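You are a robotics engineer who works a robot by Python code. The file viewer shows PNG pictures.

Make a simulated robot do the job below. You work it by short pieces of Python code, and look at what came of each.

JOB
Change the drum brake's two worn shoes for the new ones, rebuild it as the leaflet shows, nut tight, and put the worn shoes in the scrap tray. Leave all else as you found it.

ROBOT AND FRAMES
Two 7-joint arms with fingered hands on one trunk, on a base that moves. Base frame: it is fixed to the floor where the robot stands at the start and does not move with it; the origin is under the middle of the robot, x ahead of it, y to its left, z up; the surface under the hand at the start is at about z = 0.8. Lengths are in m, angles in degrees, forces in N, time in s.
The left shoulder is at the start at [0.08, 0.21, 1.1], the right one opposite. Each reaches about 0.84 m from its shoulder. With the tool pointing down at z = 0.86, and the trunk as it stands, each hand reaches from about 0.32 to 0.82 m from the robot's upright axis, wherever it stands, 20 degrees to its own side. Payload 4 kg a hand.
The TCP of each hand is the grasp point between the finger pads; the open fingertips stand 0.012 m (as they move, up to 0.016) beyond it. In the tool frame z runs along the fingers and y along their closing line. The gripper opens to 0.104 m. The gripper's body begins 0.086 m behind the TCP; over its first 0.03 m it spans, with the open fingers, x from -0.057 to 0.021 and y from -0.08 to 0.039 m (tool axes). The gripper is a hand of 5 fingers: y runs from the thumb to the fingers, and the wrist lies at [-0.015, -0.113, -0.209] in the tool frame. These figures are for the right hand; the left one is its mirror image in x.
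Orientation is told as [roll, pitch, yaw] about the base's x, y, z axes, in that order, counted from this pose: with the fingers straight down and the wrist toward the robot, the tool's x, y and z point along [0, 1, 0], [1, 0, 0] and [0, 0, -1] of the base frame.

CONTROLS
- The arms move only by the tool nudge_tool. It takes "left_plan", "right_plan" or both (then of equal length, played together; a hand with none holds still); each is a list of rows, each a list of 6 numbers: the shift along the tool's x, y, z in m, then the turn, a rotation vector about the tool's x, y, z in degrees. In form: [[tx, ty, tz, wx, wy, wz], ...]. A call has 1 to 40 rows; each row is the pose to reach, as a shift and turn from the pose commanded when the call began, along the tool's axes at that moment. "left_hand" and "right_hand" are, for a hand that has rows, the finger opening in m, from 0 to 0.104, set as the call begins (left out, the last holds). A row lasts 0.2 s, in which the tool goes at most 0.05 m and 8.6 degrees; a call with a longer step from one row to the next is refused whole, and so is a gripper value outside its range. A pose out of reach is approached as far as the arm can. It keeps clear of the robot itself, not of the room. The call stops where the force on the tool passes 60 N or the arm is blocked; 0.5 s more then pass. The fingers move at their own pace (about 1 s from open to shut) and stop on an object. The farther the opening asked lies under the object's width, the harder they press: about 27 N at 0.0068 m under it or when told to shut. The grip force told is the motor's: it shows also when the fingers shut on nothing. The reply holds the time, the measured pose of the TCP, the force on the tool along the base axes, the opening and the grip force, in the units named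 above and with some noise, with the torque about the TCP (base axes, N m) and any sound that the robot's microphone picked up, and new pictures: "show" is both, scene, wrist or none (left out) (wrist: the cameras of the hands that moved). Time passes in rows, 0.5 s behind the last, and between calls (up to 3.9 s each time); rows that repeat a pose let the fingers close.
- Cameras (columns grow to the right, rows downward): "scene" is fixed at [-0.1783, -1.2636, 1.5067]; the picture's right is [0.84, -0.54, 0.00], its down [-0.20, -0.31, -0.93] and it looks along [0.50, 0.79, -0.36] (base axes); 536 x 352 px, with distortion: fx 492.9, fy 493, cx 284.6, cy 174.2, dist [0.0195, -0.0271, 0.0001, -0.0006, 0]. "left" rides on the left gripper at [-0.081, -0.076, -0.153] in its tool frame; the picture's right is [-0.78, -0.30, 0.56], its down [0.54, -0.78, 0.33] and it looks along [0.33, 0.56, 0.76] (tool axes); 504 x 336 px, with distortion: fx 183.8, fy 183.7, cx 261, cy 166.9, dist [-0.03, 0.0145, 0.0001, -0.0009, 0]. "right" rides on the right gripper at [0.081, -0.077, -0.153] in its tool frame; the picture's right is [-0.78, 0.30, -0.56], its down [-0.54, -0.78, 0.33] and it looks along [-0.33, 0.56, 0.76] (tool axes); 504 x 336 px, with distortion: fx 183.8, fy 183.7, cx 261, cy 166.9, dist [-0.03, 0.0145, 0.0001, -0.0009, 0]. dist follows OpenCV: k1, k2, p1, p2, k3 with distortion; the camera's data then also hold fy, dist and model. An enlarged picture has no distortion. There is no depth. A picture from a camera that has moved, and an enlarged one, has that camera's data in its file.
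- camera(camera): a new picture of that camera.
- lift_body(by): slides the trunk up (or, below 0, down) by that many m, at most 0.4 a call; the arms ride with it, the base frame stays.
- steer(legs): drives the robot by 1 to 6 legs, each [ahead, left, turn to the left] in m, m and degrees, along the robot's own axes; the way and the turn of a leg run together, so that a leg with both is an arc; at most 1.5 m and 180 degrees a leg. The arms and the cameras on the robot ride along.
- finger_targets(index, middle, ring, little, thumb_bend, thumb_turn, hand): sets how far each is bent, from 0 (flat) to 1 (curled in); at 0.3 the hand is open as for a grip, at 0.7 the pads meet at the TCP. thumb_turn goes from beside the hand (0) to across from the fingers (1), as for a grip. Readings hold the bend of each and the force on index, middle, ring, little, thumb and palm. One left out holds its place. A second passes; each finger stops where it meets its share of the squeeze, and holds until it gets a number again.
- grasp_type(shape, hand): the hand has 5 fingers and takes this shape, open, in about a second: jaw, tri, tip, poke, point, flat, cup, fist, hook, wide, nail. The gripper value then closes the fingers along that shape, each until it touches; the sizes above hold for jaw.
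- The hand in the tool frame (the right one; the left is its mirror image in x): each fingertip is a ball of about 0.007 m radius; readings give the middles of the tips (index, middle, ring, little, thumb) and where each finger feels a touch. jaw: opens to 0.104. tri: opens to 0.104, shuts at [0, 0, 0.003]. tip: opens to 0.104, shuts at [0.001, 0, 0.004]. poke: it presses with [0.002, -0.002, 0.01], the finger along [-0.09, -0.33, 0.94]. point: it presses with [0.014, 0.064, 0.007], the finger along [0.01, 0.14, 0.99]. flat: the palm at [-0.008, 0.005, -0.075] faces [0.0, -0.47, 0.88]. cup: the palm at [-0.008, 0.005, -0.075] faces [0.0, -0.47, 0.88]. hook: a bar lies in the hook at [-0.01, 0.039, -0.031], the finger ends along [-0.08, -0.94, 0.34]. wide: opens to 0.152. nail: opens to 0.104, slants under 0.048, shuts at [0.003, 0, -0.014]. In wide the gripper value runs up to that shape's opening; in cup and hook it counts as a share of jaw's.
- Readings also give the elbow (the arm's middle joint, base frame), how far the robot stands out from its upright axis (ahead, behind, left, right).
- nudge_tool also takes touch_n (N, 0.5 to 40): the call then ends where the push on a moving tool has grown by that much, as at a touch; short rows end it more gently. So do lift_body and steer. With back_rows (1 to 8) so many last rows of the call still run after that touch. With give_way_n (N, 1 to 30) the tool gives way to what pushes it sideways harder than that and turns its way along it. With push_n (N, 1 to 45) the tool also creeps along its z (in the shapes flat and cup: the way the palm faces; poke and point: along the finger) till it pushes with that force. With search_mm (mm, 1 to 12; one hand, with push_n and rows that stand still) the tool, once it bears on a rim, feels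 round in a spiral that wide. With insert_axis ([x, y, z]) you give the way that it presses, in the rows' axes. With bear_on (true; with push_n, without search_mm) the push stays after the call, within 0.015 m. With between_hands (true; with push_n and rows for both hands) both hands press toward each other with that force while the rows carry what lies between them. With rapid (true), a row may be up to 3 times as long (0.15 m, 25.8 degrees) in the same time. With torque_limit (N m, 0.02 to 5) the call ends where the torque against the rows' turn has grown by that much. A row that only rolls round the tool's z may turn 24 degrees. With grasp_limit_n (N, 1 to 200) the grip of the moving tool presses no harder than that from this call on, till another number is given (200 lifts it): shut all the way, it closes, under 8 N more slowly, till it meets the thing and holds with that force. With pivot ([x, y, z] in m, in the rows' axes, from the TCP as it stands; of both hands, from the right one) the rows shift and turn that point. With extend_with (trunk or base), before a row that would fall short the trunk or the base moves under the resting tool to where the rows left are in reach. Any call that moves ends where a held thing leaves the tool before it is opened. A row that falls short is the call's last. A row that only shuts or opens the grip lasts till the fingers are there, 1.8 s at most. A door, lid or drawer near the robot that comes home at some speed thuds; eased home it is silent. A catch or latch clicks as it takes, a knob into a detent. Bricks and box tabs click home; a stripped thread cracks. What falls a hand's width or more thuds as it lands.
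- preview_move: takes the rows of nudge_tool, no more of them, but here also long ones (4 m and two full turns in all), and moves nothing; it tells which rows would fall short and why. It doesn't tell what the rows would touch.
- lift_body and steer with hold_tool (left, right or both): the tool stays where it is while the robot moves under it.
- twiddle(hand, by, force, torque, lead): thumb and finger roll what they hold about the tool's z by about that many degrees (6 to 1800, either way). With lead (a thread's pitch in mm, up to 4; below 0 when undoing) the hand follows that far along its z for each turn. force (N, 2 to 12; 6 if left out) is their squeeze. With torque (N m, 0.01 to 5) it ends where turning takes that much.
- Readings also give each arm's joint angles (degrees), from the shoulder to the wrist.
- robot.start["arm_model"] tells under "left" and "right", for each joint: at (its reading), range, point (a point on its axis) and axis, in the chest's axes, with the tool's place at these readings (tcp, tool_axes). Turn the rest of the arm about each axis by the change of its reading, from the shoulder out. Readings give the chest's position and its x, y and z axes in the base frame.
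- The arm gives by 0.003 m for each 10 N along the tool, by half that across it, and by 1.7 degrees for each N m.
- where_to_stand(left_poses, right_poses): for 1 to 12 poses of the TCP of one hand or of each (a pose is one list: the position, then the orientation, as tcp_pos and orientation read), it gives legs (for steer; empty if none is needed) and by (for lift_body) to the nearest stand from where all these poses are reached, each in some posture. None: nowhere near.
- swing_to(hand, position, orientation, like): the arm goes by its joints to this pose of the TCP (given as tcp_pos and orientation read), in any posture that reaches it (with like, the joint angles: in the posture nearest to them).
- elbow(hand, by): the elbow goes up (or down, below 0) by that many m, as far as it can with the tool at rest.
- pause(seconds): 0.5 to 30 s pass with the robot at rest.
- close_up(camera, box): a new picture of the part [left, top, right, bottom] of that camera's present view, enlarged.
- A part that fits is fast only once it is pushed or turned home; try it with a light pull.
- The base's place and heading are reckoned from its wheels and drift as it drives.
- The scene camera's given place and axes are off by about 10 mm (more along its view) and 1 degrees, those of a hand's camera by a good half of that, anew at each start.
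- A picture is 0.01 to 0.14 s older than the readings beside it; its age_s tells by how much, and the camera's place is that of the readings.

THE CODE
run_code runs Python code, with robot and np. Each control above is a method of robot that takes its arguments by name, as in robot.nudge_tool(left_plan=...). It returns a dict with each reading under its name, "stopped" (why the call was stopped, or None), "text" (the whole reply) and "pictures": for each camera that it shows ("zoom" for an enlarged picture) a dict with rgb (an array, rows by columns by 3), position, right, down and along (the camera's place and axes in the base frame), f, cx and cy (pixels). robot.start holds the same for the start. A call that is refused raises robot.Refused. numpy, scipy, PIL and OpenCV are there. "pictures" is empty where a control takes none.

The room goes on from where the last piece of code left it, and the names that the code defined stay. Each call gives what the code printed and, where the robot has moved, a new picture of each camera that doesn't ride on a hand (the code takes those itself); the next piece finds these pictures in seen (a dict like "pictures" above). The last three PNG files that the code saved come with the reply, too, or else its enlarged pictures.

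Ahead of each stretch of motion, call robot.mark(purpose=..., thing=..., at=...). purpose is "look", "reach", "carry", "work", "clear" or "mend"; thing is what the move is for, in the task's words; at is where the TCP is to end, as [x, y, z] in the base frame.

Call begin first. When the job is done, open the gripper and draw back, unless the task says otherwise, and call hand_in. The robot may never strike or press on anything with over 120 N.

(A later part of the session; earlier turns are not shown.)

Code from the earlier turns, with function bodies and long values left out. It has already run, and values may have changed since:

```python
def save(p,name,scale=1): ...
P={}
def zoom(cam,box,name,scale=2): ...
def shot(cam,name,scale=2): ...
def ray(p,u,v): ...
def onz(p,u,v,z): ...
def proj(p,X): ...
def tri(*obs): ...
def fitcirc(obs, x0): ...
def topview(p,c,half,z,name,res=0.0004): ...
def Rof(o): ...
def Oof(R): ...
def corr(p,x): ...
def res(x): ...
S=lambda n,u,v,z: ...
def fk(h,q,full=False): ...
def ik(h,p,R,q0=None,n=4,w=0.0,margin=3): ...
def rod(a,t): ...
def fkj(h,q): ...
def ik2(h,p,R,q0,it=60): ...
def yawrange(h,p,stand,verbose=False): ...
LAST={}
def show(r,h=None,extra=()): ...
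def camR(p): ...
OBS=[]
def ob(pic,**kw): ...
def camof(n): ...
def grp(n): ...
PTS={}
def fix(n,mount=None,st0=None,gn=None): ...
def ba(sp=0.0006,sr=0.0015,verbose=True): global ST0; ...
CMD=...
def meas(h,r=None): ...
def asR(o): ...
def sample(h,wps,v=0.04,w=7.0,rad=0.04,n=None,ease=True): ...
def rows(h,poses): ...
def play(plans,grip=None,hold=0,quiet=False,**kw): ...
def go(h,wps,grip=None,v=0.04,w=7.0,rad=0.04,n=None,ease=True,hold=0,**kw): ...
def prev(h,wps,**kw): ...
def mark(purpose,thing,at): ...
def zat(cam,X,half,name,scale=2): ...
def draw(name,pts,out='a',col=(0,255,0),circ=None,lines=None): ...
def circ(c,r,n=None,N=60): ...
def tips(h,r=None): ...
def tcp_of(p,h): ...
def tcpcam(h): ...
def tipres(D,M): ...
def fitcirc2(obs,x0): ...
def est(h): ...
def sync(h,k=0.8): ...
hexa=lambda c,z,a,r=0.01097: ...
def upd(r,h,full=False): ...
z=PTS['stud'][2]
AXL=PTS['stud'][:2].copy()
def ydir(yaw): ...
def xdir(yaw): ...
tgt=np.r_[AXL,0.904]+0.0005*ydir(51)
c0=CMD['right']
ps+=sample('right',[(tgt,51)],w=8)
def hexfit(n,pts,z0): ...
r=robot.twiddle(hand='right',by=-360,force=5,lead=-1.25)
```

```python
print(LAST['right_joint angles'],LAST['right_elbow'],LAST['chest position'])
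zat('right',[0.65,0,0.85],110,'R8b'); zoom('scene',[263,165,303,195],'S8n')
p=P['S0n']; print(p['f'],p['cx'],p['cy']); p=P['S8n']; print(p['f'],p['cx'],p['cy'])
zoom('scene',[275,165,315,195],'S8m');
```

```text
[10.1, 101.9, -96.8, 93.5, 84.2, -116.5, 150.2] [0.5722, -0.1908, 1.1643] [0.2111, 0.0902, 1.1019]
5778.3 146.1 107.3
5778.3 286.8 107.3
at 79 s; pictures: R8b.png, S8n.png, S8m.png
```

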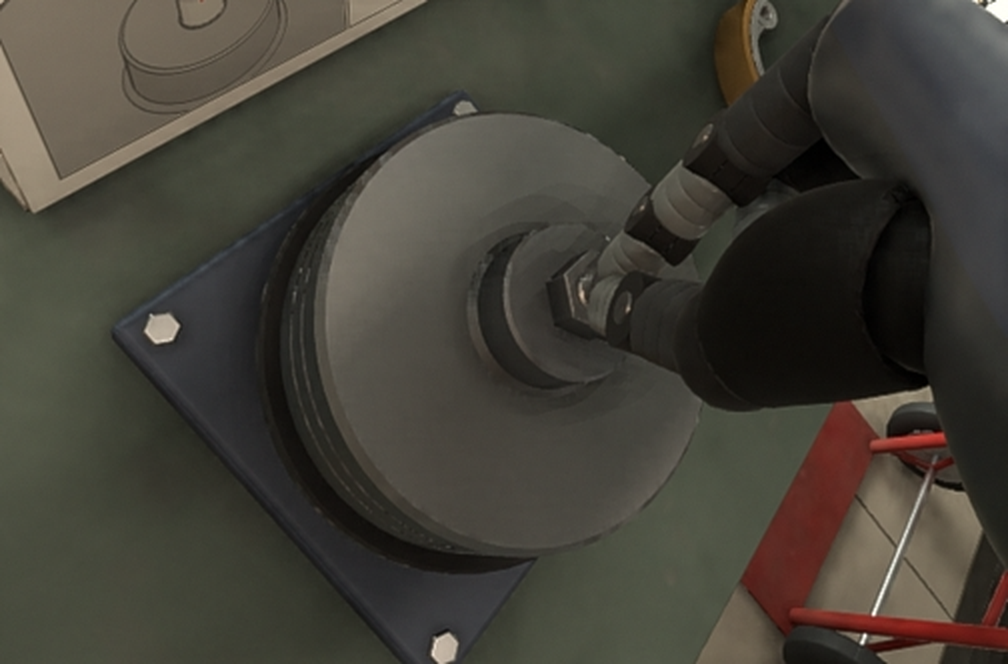

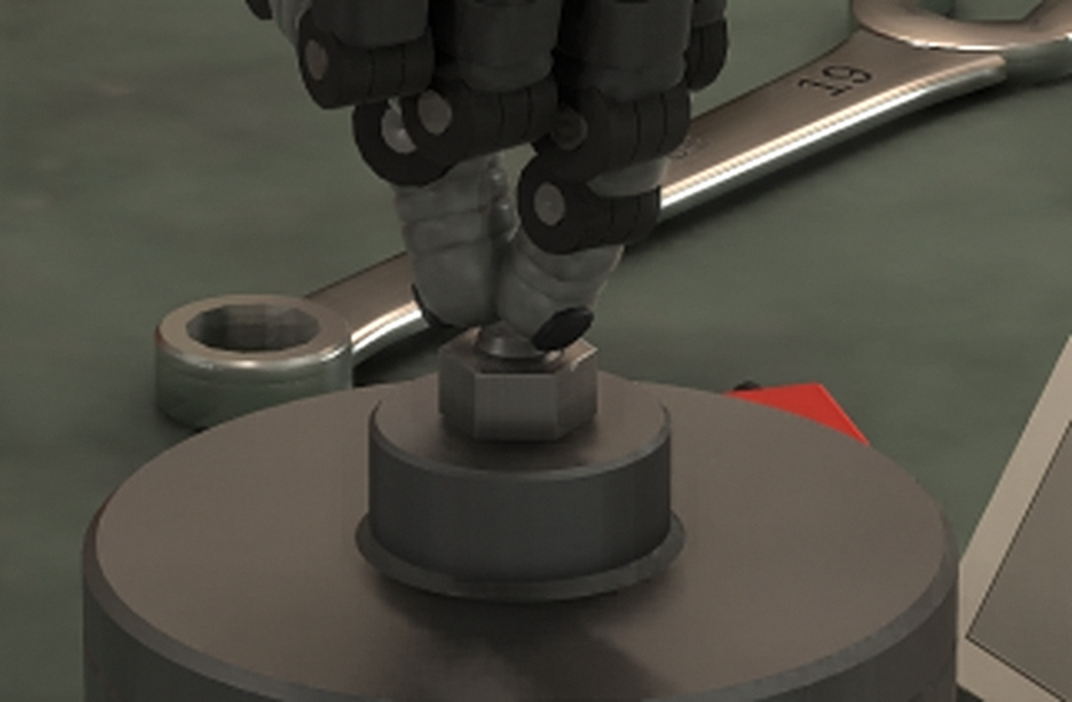

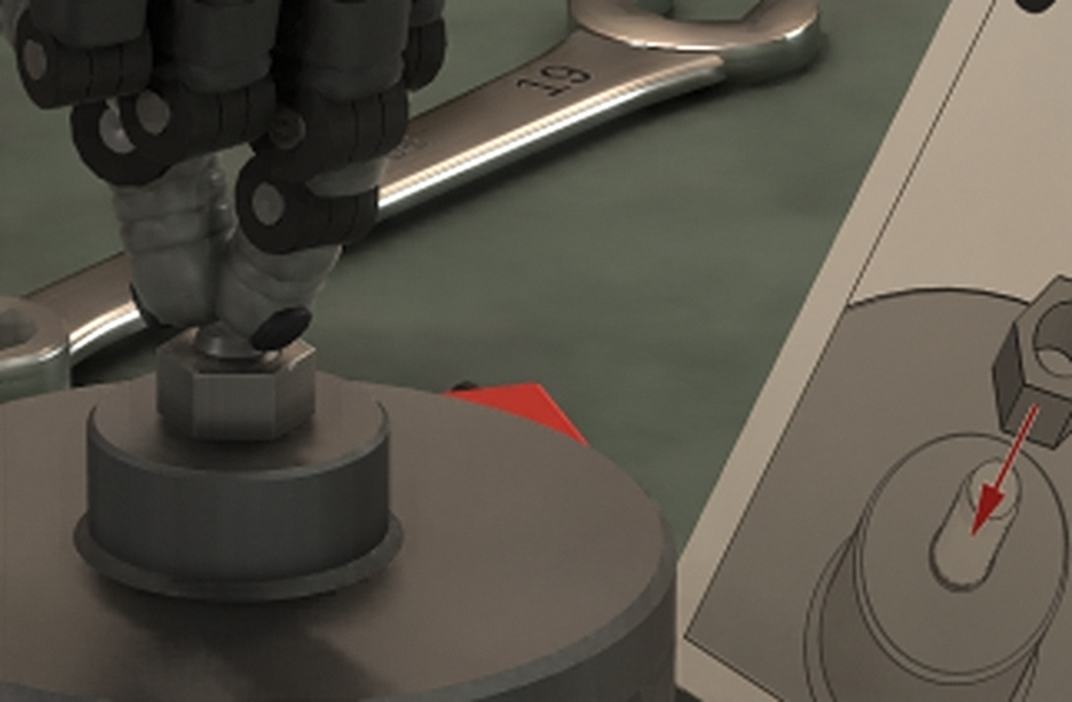

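```python
ob('R8b',bFL=(162,328),bNL=(444,647),leaf=(33,213)); ba(sp=0.0005,sr=0.001)
AXL=PTS['stud'][:2].copy()
CMD['right']=[np.array([0.648,-0.001,0.9132]),Rof([-0.3,-0.3,-71.5])]
mark('mend','nut',[*AXL,0.895])
r=go('right',[([*AXL,0.922],-5)],w=8.2); sync('right',1)
r=robot.grasp_type(shape='nail',hand='right'); upd(r,'right'); print(r['right_fingertips'])
r=go('right',[([*AXL,0.912],-5)],grip=0.03,v=0.002); sync('right',1); print(r['right_fingertips'],r['right_bend'])
zoom('right',[222,155,290,235],'R9t'); zoom('scene',[263,165,303,195],'S9n')
```

```text
right [-0.0485  4.1428 -8.7947] [ 0.4971  0.0826 -0.1089]
left [ 0.2732 -2.1992 -5.1006] [0.1471 0.3897 0.3088]
scene [-1.5464 -9.9029 21.087 ] [-0.357   1.0311  0.3776]
st0 [-0.0044  0.     -0.0013] cost 34.18819189414064 n 253
bFL [0.7127 0.0552 0.8108] [0.5 0.5 0.9]
bFR [ 0.7067 -0.0669  0.8108] [0.5 0.5 0.9]
bNL [0.5907 0.0614 0.8108] [0.5 0.5 0.9]
bNR [ 0.5843 -0.0608  0.8107] [0.4 0.5 0.9]
jawa [0.9347 0.2942 0.8045] [1.6 1.5 1.5]
jawb [0.9455 0.2764 0.8048] [1.5 1.4 1.5]
leaf [0.7591 0.0562 0.8032] [0.6 0.5 1. ]
lv1 [ 0.5978 -0.0853  0.8197] [0.5 0.5 0.9]
lv2 [ 0.6109 -0.0858  0.8194] [0.5 0.4 0.9]
red1 [0.7826 0.1441 0.8097] [0.9 0.8 1.2]
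red2 [0.7986 0.1391 0.8103] [0.8 0.8 1.2]
red3 [0.7906 0.1133 0.8097] [0.8 0.7 1.2]
ring [0.7366 0.2084 0.8105] [0.9 0.8 1.1]
stud [ 0.6484 -0.0028  0.9022] [0.3 0.3 0.7]
t 79.9 stopped: stopped in row 3 (right hand): the held thing left the tool; the commanded pose is now the measured one
  right pos [0.6475, -0.001, 0.9145] ori [-0.7, -0.7, -66.6] F [1.5, 0.0, 0.5] M [-0.01, -0.01, 0.02] gap 0.0 grip 6.3 ff [0.0, 0.0, 0.0, 0.0, 0.0, 0.1]
  + right joints allow a turn about the tool's z of [40.0, -40.0]
  + stopped in row 3 (right hand) the held thing left the tool; the commanded pose is now the measured one
    meas-cmd mm [0. 0. 0.] deg [0. 0. 0.] q [10.6, 106.3, -100.6, 96.2, 86.1, -110.5, 147.3] chest z 1.1035
  est right [ 0.6472 -0.0014  0.9132] [ -0.52  -0.62 -66.62]
t 80.8 stopped: None
  right pos [0.6477, -0.0023, 0.9139] ori [-0.7, -0.7, -66.6] F [-0.3, 0.0, -0.1] M [0.0, -0.03, 0.01] gap 0.0933 grip 0.1 ff [0.1, 0.0, 0.0, 0.1, 0.0, 0.0]
[[-0.0002, 0.0561, 0.0028], [-0.0079, -0.0042, -0.0486], [-0.0252, -0.0077, -0.0567], [-0.0369, -0.0076, -0.0658], [0.0, -0.0582, 0.0019]]
t 83.7 stopped: None
  right pos [0.6485, -0.0021, 0.9136] ori [-0.1, 0.1, -5.0] F [0.3, 0.2, -0.3] M [0.02, -0.02, 0.0] gap 0.0299 grip 0.1 ff [0.1, 0.1, 0.0, 0.0, 0.1, 0.1]
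  + right joints allow a turn about the tool's z of [100.0, 0.0]
    meas-cmd mm [0.1 0.7 1.6] deg [-0.09  0.11  0.  ] q [34.7, 105.6, -93.5, 119.2, 64.4, -80.4, 94.5] chest z 1.1006
  est right [ 0.6476 -0.0028  0.9134] [-0.11  0.11 -5.04]
[[0.0012, 0.0227, -0.0139], [-0.0085, -0.0042, -0.0467], [-0.0255, -0.0069, -0.0547], [-0.037, -0.0074, -0.0617], [0.0026, -0.024, -0.0151]] [0.7, 0.93, 0.95, 0.96, 0.5, 1.0]
at 84 s; pictures: scene, R9t.png, S9n.png
```

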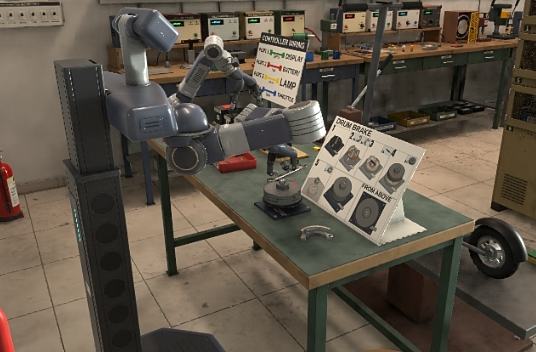

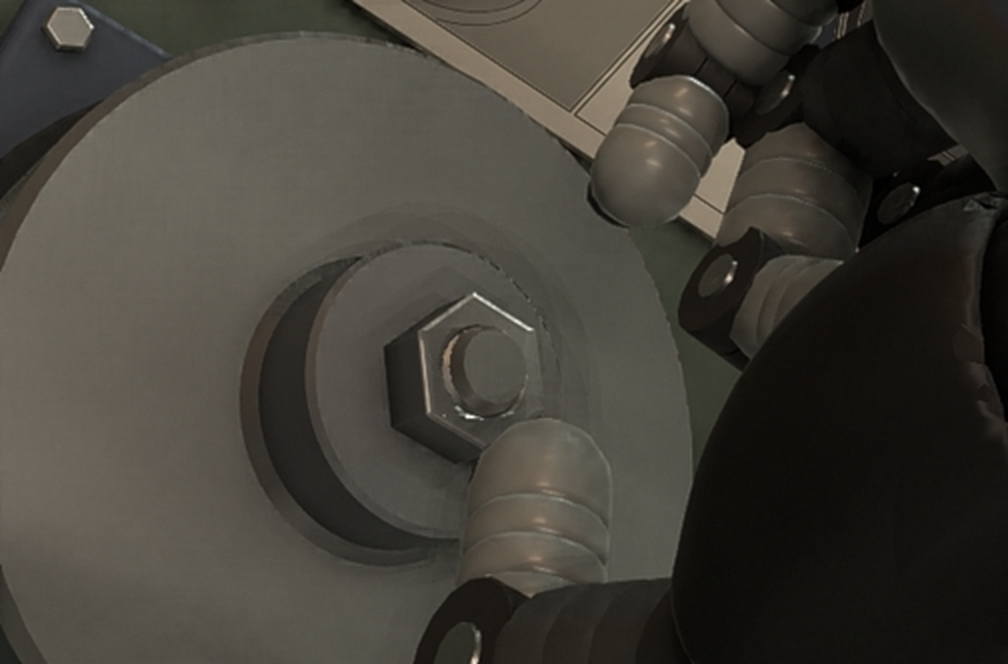

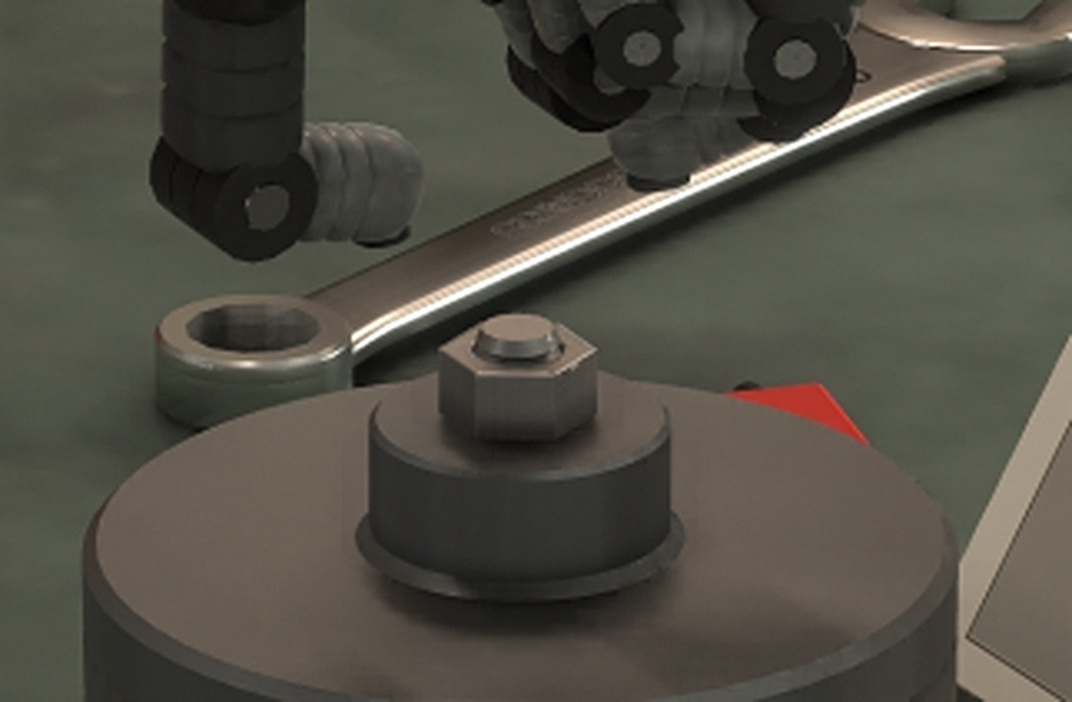

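```python
hexfit('R9t',[(474,291),(418,328),(426,419),(535,329)][:3]+[(535,329)],0.8992)
def pin(yaw,z,ox=0.002,oy=-0.0006): return np.r_[AXL,z]-ox*xdir(yaw)-oy*ydir(yaw)
def arc(y0,y1,z0,z1,step=22,ox=0.002,oy=-0.0006):
    n=int(np.ceil(abs(y1-y0)/step))+1; w=np.ones(n); w[0]=w[-1]=0.5; t=np.cumsum(w)/w.sum()
    return [(pin(y0+(y1-y0)*k,z0+(z1-z0)*k,ox,oy),Rof([0,0,y0+(y1-y0)*k])) for k in t]
ps=sample('right',[(pin(-5,0.883),-5)])+arc(-5,175,0.883,0.884)
print(robot.preview_move(right_plan=rows('right',ps))['text'])
print(LAST['right_elbow'])
```

```text
R9t centre [0.6501 0.0014 0.8992] r 0.00975 corner angle -4.7
right hand would fall short: row 13 (row 13: the arm would meet the robot's body; short by 0.0 m and 72.0 degrees; another posture of the arm reaches the last pose; with extend_with the robot looks for a place from which the rows are in reach)
right fingertips at the last pose, as now bent (base frame): [[0.626, -0.001, 0.898], [0.653, 0.008, 0.931], [0.657, 0.023, 0.939], [0.659, 0.035, 0.946], [0.671, -0.005, 0.899]]
[0.5122, -0.3013, 1.1836]
at 84 s; pictures: scene
```

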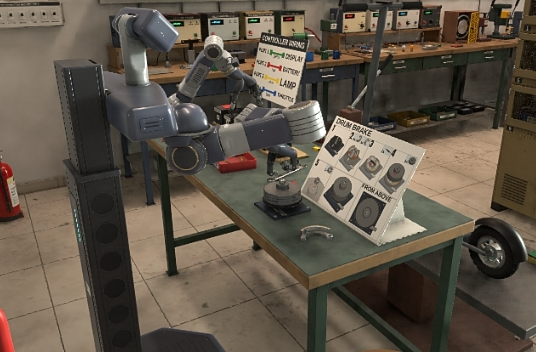

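```python
for y0,y1 in ((-5,115),(-5,145),(-5,160),(-35,115),(-65,115)):
  for st in (22,8):
    ps=sample('right',[(pin(y0,0.883),y0)])+arc(y0,y1,0.883,0.884,st)
    print(y0,y1,st,len(ps),robot.preview_move(right_plan=rows('right',ps))['text'].split('\n')[0])
```

```text
-5 115 22 10 every row is in reach
-5 115 8 19 every row is in reach
-5 145 22 11 every row is in reach
-5 145 8 23 every row is in reach
-5 160 22 12 every row is in reach
-5 160 8 25 every row is in reach
-35 115 22 15 every row is in reach
-35 115 8 27 every row is in reach
-65 115 22 21 every row is in reach
-65 115 8 35 every row is in reach
at 84 s; pictures: scene
```

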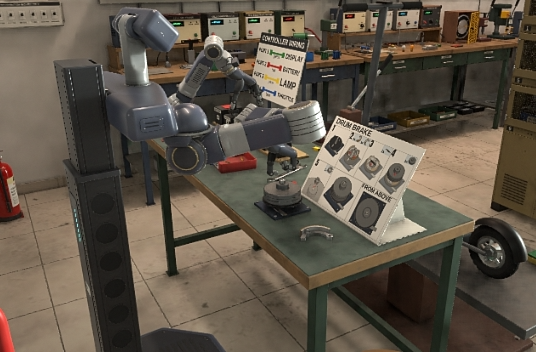

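```python
def sh(r,h='right'):
    print('    tips',r[h+'_fingertips'][0],r[h+'_fingertips'][4],'touch',r.get(h+'_touch'),'meanF',r.get(h+'_mean force'))
mark('reach','nut',pin(-5,0.883))
r=go('right',[(pin(-5,0.889),-5),(pin(-5,0.879),-5)],grip=0.025,v=0.004,rad=0.002,touch_n=2.0); sh(r); sync('right',1)
zoom('right',[232,150,300,230],'R10t'); zoom('scene',[263,165,303,195],'S10n')
```

```text
t 86.3 stopped: stopped in row 11 (right hand): the force on the tool changed by as much as was asked; the commanded pose now lies on the row's line, as far along as the tool got
  right pos [0.6501, -0.0052, 0.8839] ori [0.3, -0.1, -5.1] F [0.8, 0.6, -0.4] M [-0.01, -0.03, -0.01] gap 0.0247 grip 0.0 ff [0.4, 0.1, 0.0, 0.1, 0.0, 0.0]
  + right_touch [[0.0055, 0.016, -0.0062], None, None, None, None]
  + right joints allow a turn about the tool's z of [100.0, -20.0]
  + stopped in row 11 (right hand) the force on the tool changed by as much as was asked; the commanded pose now lies on the row's line, as far along as the tool got
    meas-cmd mm [0. 0. 0.] deg [ 0.29 -0.13 -0.1 ] q [34.2, 101.8, -99.2, 119.5, 57.8, -78.0, 97.5] chest z 1.1015
    tips [0.0019, 0.0201, -0.014] [0.0027, -0.0202, -0.0142] touch [[0.0055, 0.016, -0.0062], None, None, None, None] meanF None
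  est right [ 0.6492 -0.005   0.8832] [ 0.32 -0.05 -5.16]
at 86 s; pictures: scene, R10t.png, S10n.png
```

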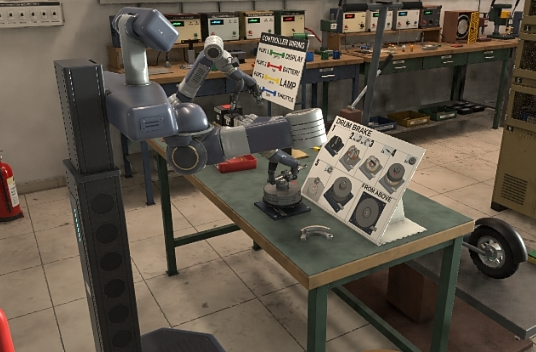

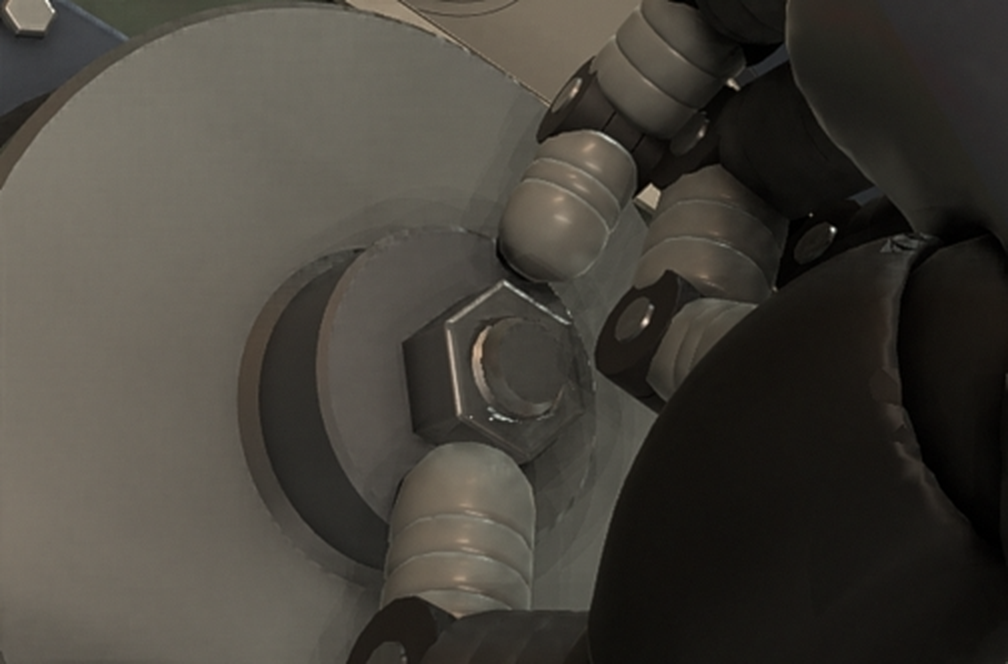

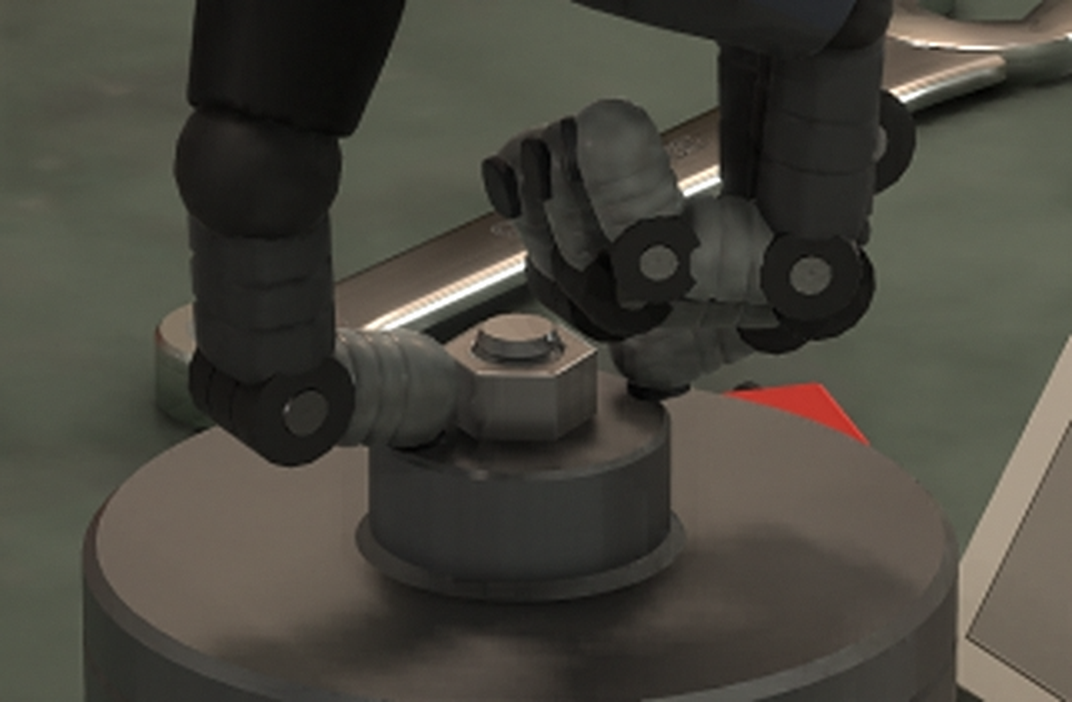

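```python
mark('work','nut',pin(-5,0.8833,oy=0))
r=play({'right':[(pin(-5,0.8833,0.0022,0),Rof([0,0,-5]))]},{'right':0.0},grasp_limit_n=10); sh(r); est('right')
zoom('right',[232,150,300,230],'R11t'); zoom('scene',[263,165,303,195],'S11n')
```

```text
t 87.0 stopped: None
  right pos [0.6496, -0.0053, 0.884] ori [-0.2, 0.1, -4.6] F [1.7, -0.2, 1.9] M [-0.03, 0.01, 0.04] gap 0.0168 grip 4.6 ff [2.9, 0.1, 0.0, 0.0, 0.5, 0.0]
  + right_touch [[0.0047, 0.0096, -0.0102], None, None, None, [0.002, -0.0102, -0.0149]]
  + right joints allow a turn about the tool's z of [100.0, -20.0]
    meas-cmd mm [ 1.3 -0.3  0.7] deg [-0.19  0.12  0.4 ] q [34.1, 101.9, -99.1, 119.3, 58.2, -78.0, 96.6] chest z 1.1015
    tips [0.0033, 0.0139, -0.0136] [0.002, -0.0175, -0.0152] touch [[0.0047, 0.0096, -0.0102], None, None, None, [0.002, -0.0102, -0.0149]] meanF None
at 87 s; pictures: scene, R11t.png, S11n.png
```

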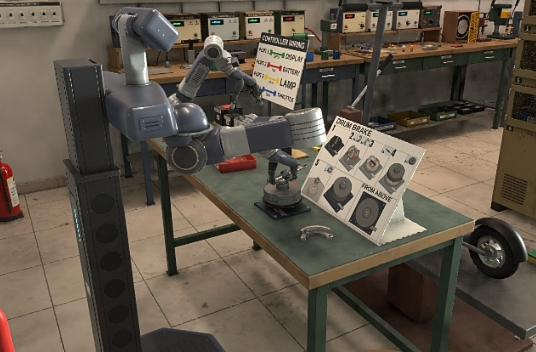

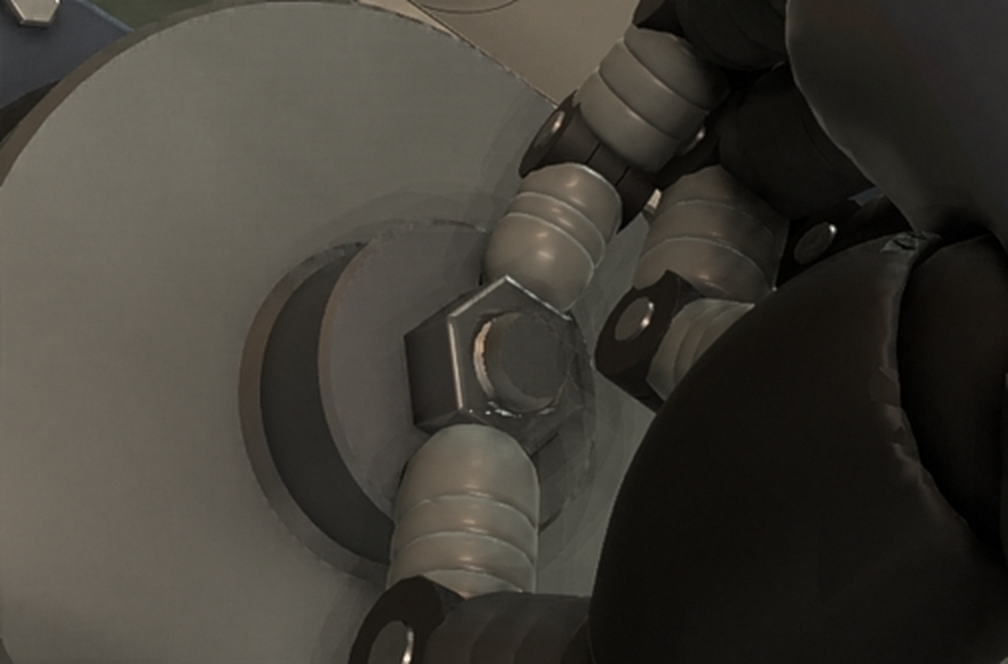

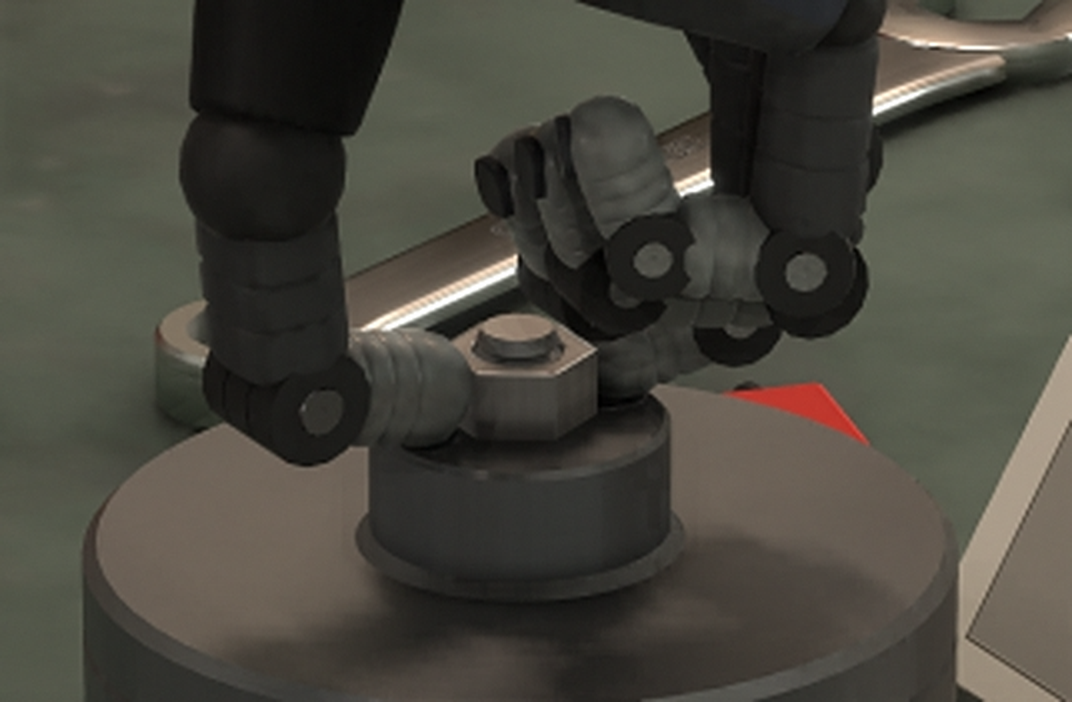

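```python
r=play({'right':arc(-5,35,0.8833,0.8833,12,0.0022,0.0)}); sh(r); print(est('right')[0])
zoom('right',[232,150,300,230],'R12t'); zoom('scene',[263,165,303,195],'S12n')
```

```text
t 88.3 stopped: None
  right pos [0.6506, -0.0049, 0.8842] ori [-0.1, -0.3, 34.9] F [1.8, 0.5, 0.7] M [0.06, 0.01, -0.05] gap 0.0137 grip 9.9 ff [10.8, 0.0, 0.0, 0.0, 8.9, 0.0]
  + right_touch [[0.0007, 0.0091, -0.01], None, None, None, [0.001, -0.0099, -0.0119]]
  + right joints allow a turn about the tool's z of [140.0, -200.0]
    meas-cmd mm [ 0.9 -0.3  0.9] deg [ 0.09 -0.3  -0.1 ] q [49.8, 99.1, -97.9, 117.5, 69.4, -48.7, 43.1] chest z 1.104
    tips [0.0039, 0.0143, -0.0124] [0.0027, -0.0167, -0.0156] touch [[0.0007, 0.0091, -0.01], None, None, None, [0.001, -0.0099, -0.0119]] meanF None
[ 0.6512 -0.0061  0.8839]
at 88 s; pictures: scene, R12t.png, S12n.png
```

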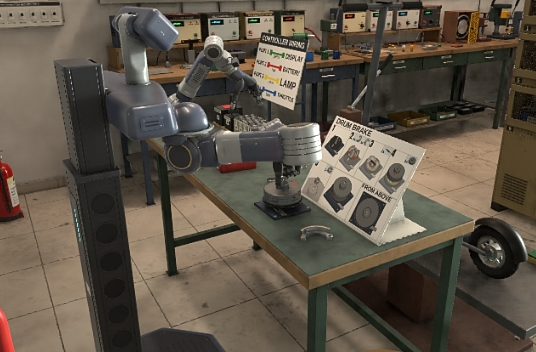

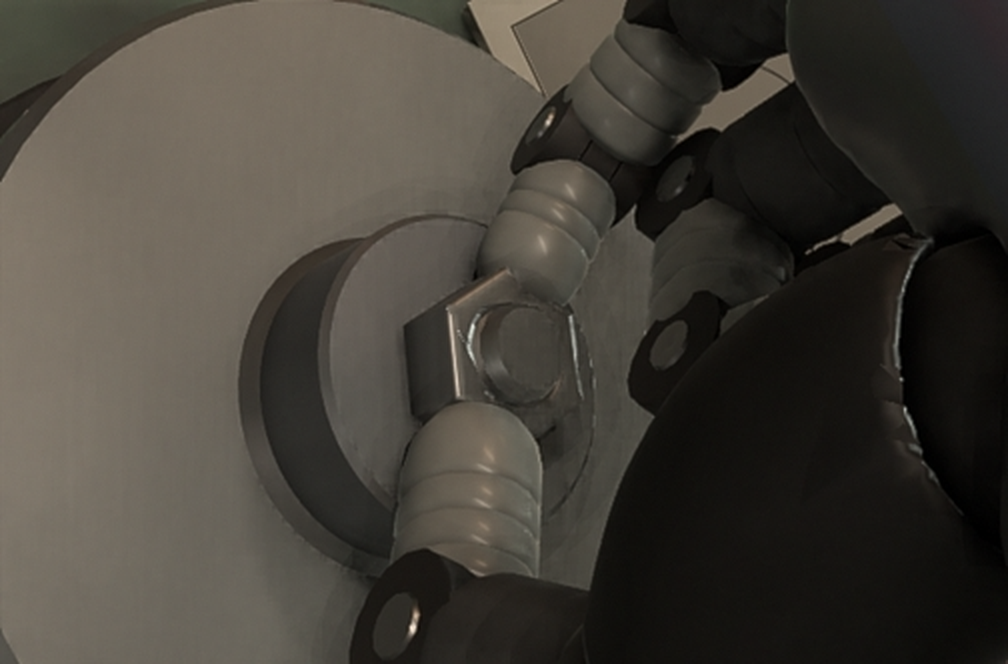

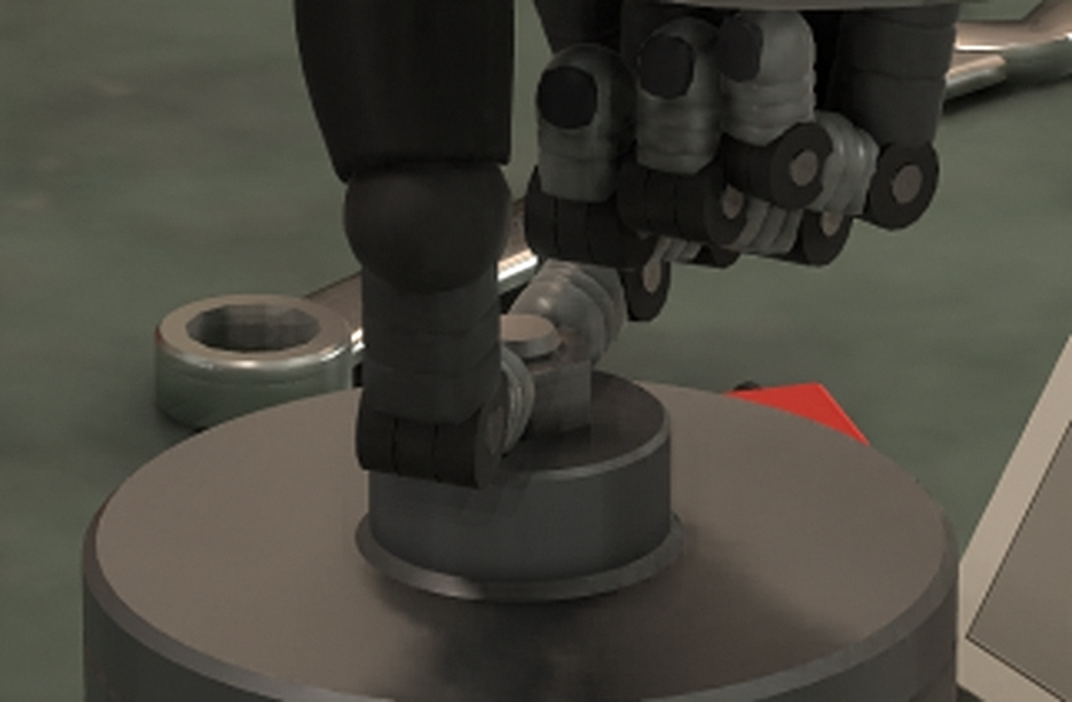

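```python
OX,OY=0.0027,-0.0005
def brief(r,h='right',tag=''):
    print(tag,'t',r['time_s'],r['stopped'],'pos',r[h+'_tcp_pos'],'yaw',r[h+'_orientation'][2],'F',r[h+'_force'],'Mz',r[h+'_moment'][2],'gap',r[h+'_finger_gap'],'ff',r[h+'_finger forces'][0],r[h+'_finger forces'][4],'tips',r[h+'_fingertips'][0],r[h+'_fingertips'][4])
def turn(y0,y1,z0,z1,step=22,**kw):
    r=play({'right':arc(y0,y1,z0,z1,step,OX,OY)},quiet=True,**kw); brief(r,tag='turn'); return r
def release_back(y0,y1,z0,z1,g=0.031):
    ps=[(pin(y0,z0,OX,OY),Rof([0,0,y0]))]*2+arc(y0,y1,z0,z1,23,OX,OY)
    r=play({'right':ps},{'right':g},quiet=True); brief(r,tag='back'); return r
def pinch(y,z,f=9):
    r=play({'right':[(pin(y,z,OX,OY),Rof([0,0,y]))]},{'right':0.0},hold=1,quiet=True,grasp_limit_n=f); brief(r,tag='shut'); return r
r=turn(35,145,0.8833,0.8838)
zoom('right',[232,150,300,230],'R13t')
r=release_back(145,-35,0.8838,0.8838); print(r['right_joint angles'],r['right_elbow']); print(est('right')[0],CMD['right'][0])
zoom('right',[232,150,300,230],'R14t'); zoom('scene',[263,165,303,195],'S14n')
```

```text
turn t 90.2 None pos [0.6497, 0.0, 0.8846] yaw 145.3 F [-0.7, 1.6, 1.6] Mz -0.01 gap 0.0136 ff 10.7 9.1 tips [0.0039, 0.0143, -0.0124] [0.0027, -0.0167, -0.0156]
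back t 93.9 None pos [0.647, -0.0058, 0.8848] yaw -34.8 F [-0.4, 0.8, 0.4] Mz -0.03 gap 0.0319 ff 0.1 0.0 tips [0.0016, 0.023, -0.0144] [0.002, -0.0232, -0.0149]
[21.7, 97.2, -96.9, 111.5, 63.1, -101.9, 123.1] [0.5574, -0.2472, 1.1403]
[ 0.6479 -0.0058  0.8839] [ 0.6473 -0.0053  0.8838]
at 94 s; pictures: scene, R13t.png, R14t.png, S14n.png
```

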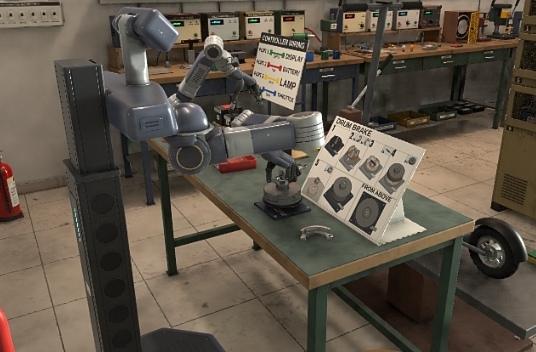

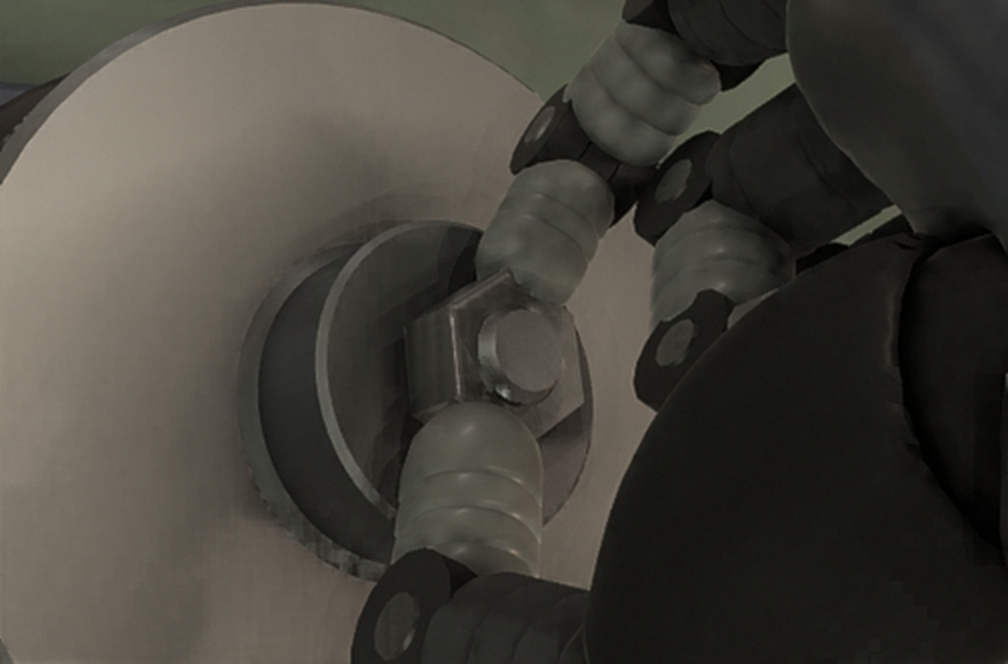

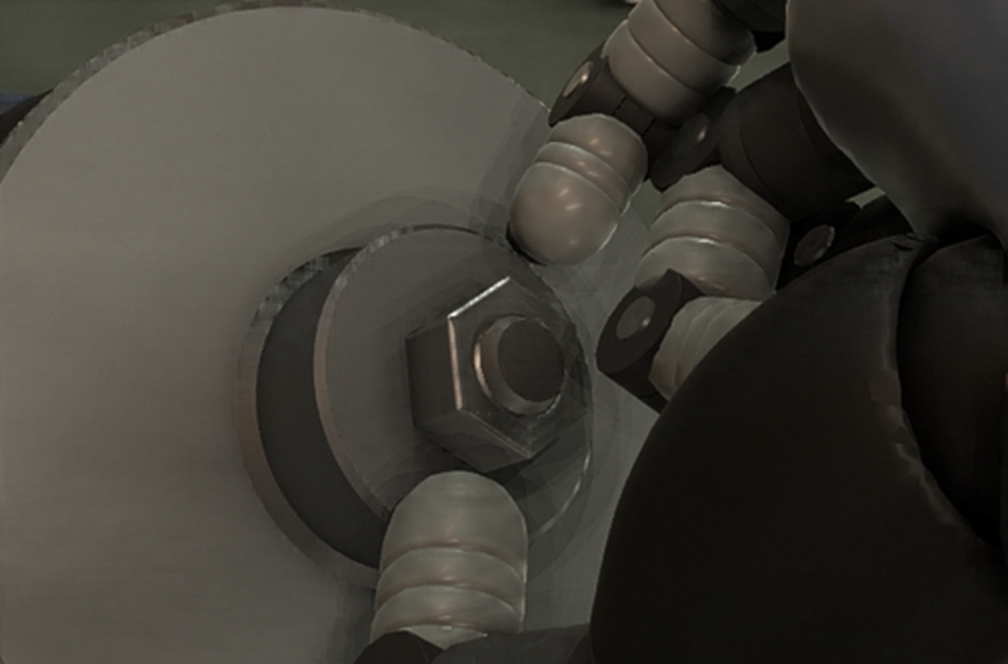

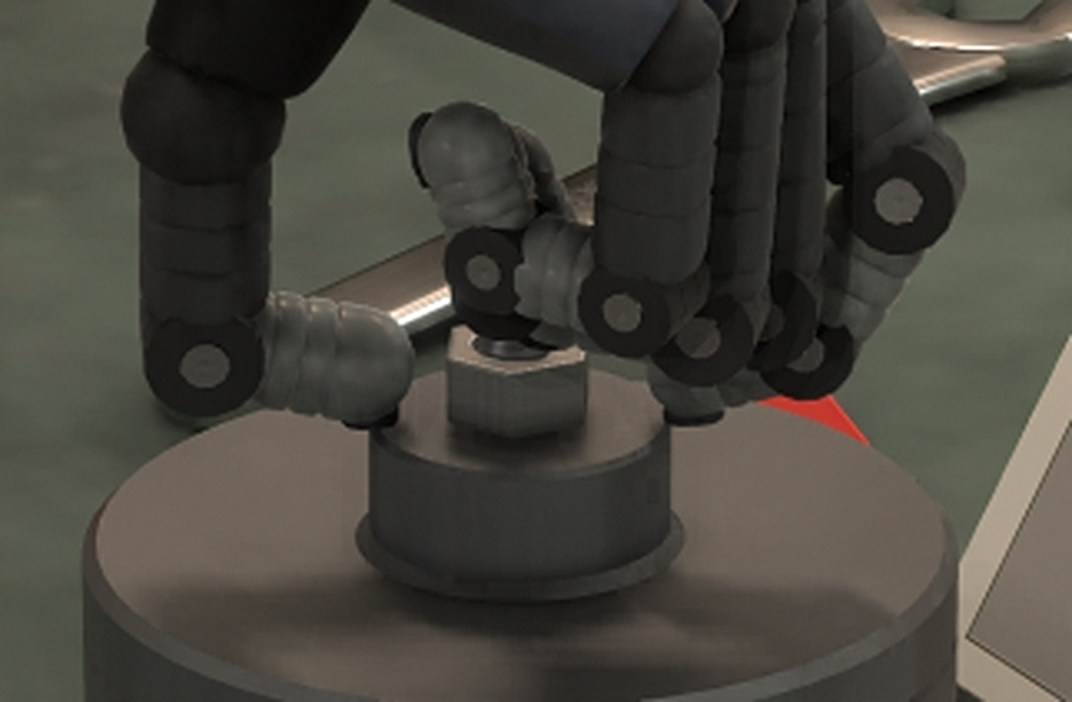

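```python
NT=150
z=0.8836
for k in range(4):
    r=pinch(-35,z)
    r=turn(-35,145,z,z+0.0008); NT+=180
    if r['stopped']: break
    zn=z+0.0002
    r=release_back(145,-35,z+0.0008,zn); z=zn
    if r['stopped']: break
    zoom('scene',[263,165,303,195],'S15n%d'%k)
zoom('right',[232,150,300,230],'R15t'); print(z,NT,est('right')[0],CMD['right'][0])
```

```text
shut t 95.6 None pos [0.6465, -0.0055, 0.8849] yaw -34.7 F [-1.0, -0.5, 1.0] Mz 0.01 gap 0.0129 ff 10.2 10.1 tips [0.0023, 0.0133, -0.0138] [0.0023, -0.0159, -0.0144]
turn t 98.2 None pos [0.6498, 0.0011, 0.8843] yaw 145.3 F [-2.9, 1.8, -2.0] Mz -0.06 gap 0.0122 ff 13.2 9.8 tips [0.0023, 0.0133, -0.0138] [0.0021, -0.0143, -0.0149]
back t 102.1 None pos [0.6467, -0.0061, 0.8838] yaw -35.0 F [0.0, 0.0, 0.4] Mz 0.01 gap 0.0311 ff 0.1 0.1 tips [0.0021, 0.0235, -0.0131] [0.0021, -0.0247, -0.0157]
shut t 103.8 None pos [0.6478, -0.0048, 0.885] yaw -34.8 F [-0.9, -0.2, 0.2] Mz 0.02 gap 0.0133 ff 8.6 8.7 tips [0.0021, 0.0138, -0.0131] [0.0026, -0.0165, -0.0147]
turn t 106.5 None pos [0.6504, -0.0002, 0.8857] yaw 145.2 F [-1.4, 2.1, 0.8] Mz -0.03 gap 0.0129 ff 10.6 9.1 tips [0.0021, 0.0138, -0.0131] [0.0024, -0.0152, -0.0151]
back t 110.2 None pos [0.648, -0.005, 0.8854] yaw -34.8 F [-0.7, 0.6, -0.1] Mz -0.04 gap 0.0311 ff 0.1 0.1 tips [0.0019, 0.023, -0.0129] [0.002, -0.0241, -0.0145]
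shut t 112.1 None pos [0.6479, -0.005, 0.8852] yaw -34.6 F [-0.3, -0.2, -0.3] Mz -0.01 gap 0.0118 ff 9.4 9.4 tips [0.0032, 0.0135, -0.0132] [0.003, -0.0151, -0.0145]
turn t 114.7 None pos [0.649, 0.0009, 0.8848] yaw 145.2 F [-3.1, 2.7, 1.5] Mz -0.04 gap 0.0114 ff 12.5 8.4 tips [0.0046, 0.0126, -0.0128] [0.0026, -0.015, -0.0156]
back t 118.9 None pos [0.6483, -0.0047, 0.8837] yaw -34.8 F [-0.5, -0.1, -0.6] Mz 0.03 gap 0.0315 ff 0.1 0.0 tips [0.0014, 0.0231, -0.0141] [0.0019, -0.0226, -0.015]
shut t 120.4 None pos [0.6473, -0.0045, 0.8839] yaw -34.5 F [-1.2, -0.6, 0.2] Mz -0.02 gap 0.014 ff 7.4 8.0 tips [0.0026, 0.0129, -0.0144] [0.0026, -0.0162, -0.0147]
turn t 123.0 None pos [0.6494, 0.0013, 0.8863] yaw 145.4 F [-2.5, 0.2, 1.5] Mz -0.02 gap 0.013 ff 9.5 7.2 tips [0.0034, 0.0138, -0.0128] [0.0035, -0.015, -0.0146]
back t 126.9 None pos [0.6473, -0.0042, 0.8852] yaw -34.9 F [0.1, -0.2, 0.1] Mz -0.02 gap 0.0314 ff 0.0 0.1 tips [0.0015, 0.023, -0.0142] [0.002, -0.0228, -0.015]
0.8844 870 [ 0.6478 -0.0056  0.8848] [ 0.6473 -0.0053  0.8844]
at 127 s; pictures: scene, S15n2.png, S15n3.png, R15t.png
```

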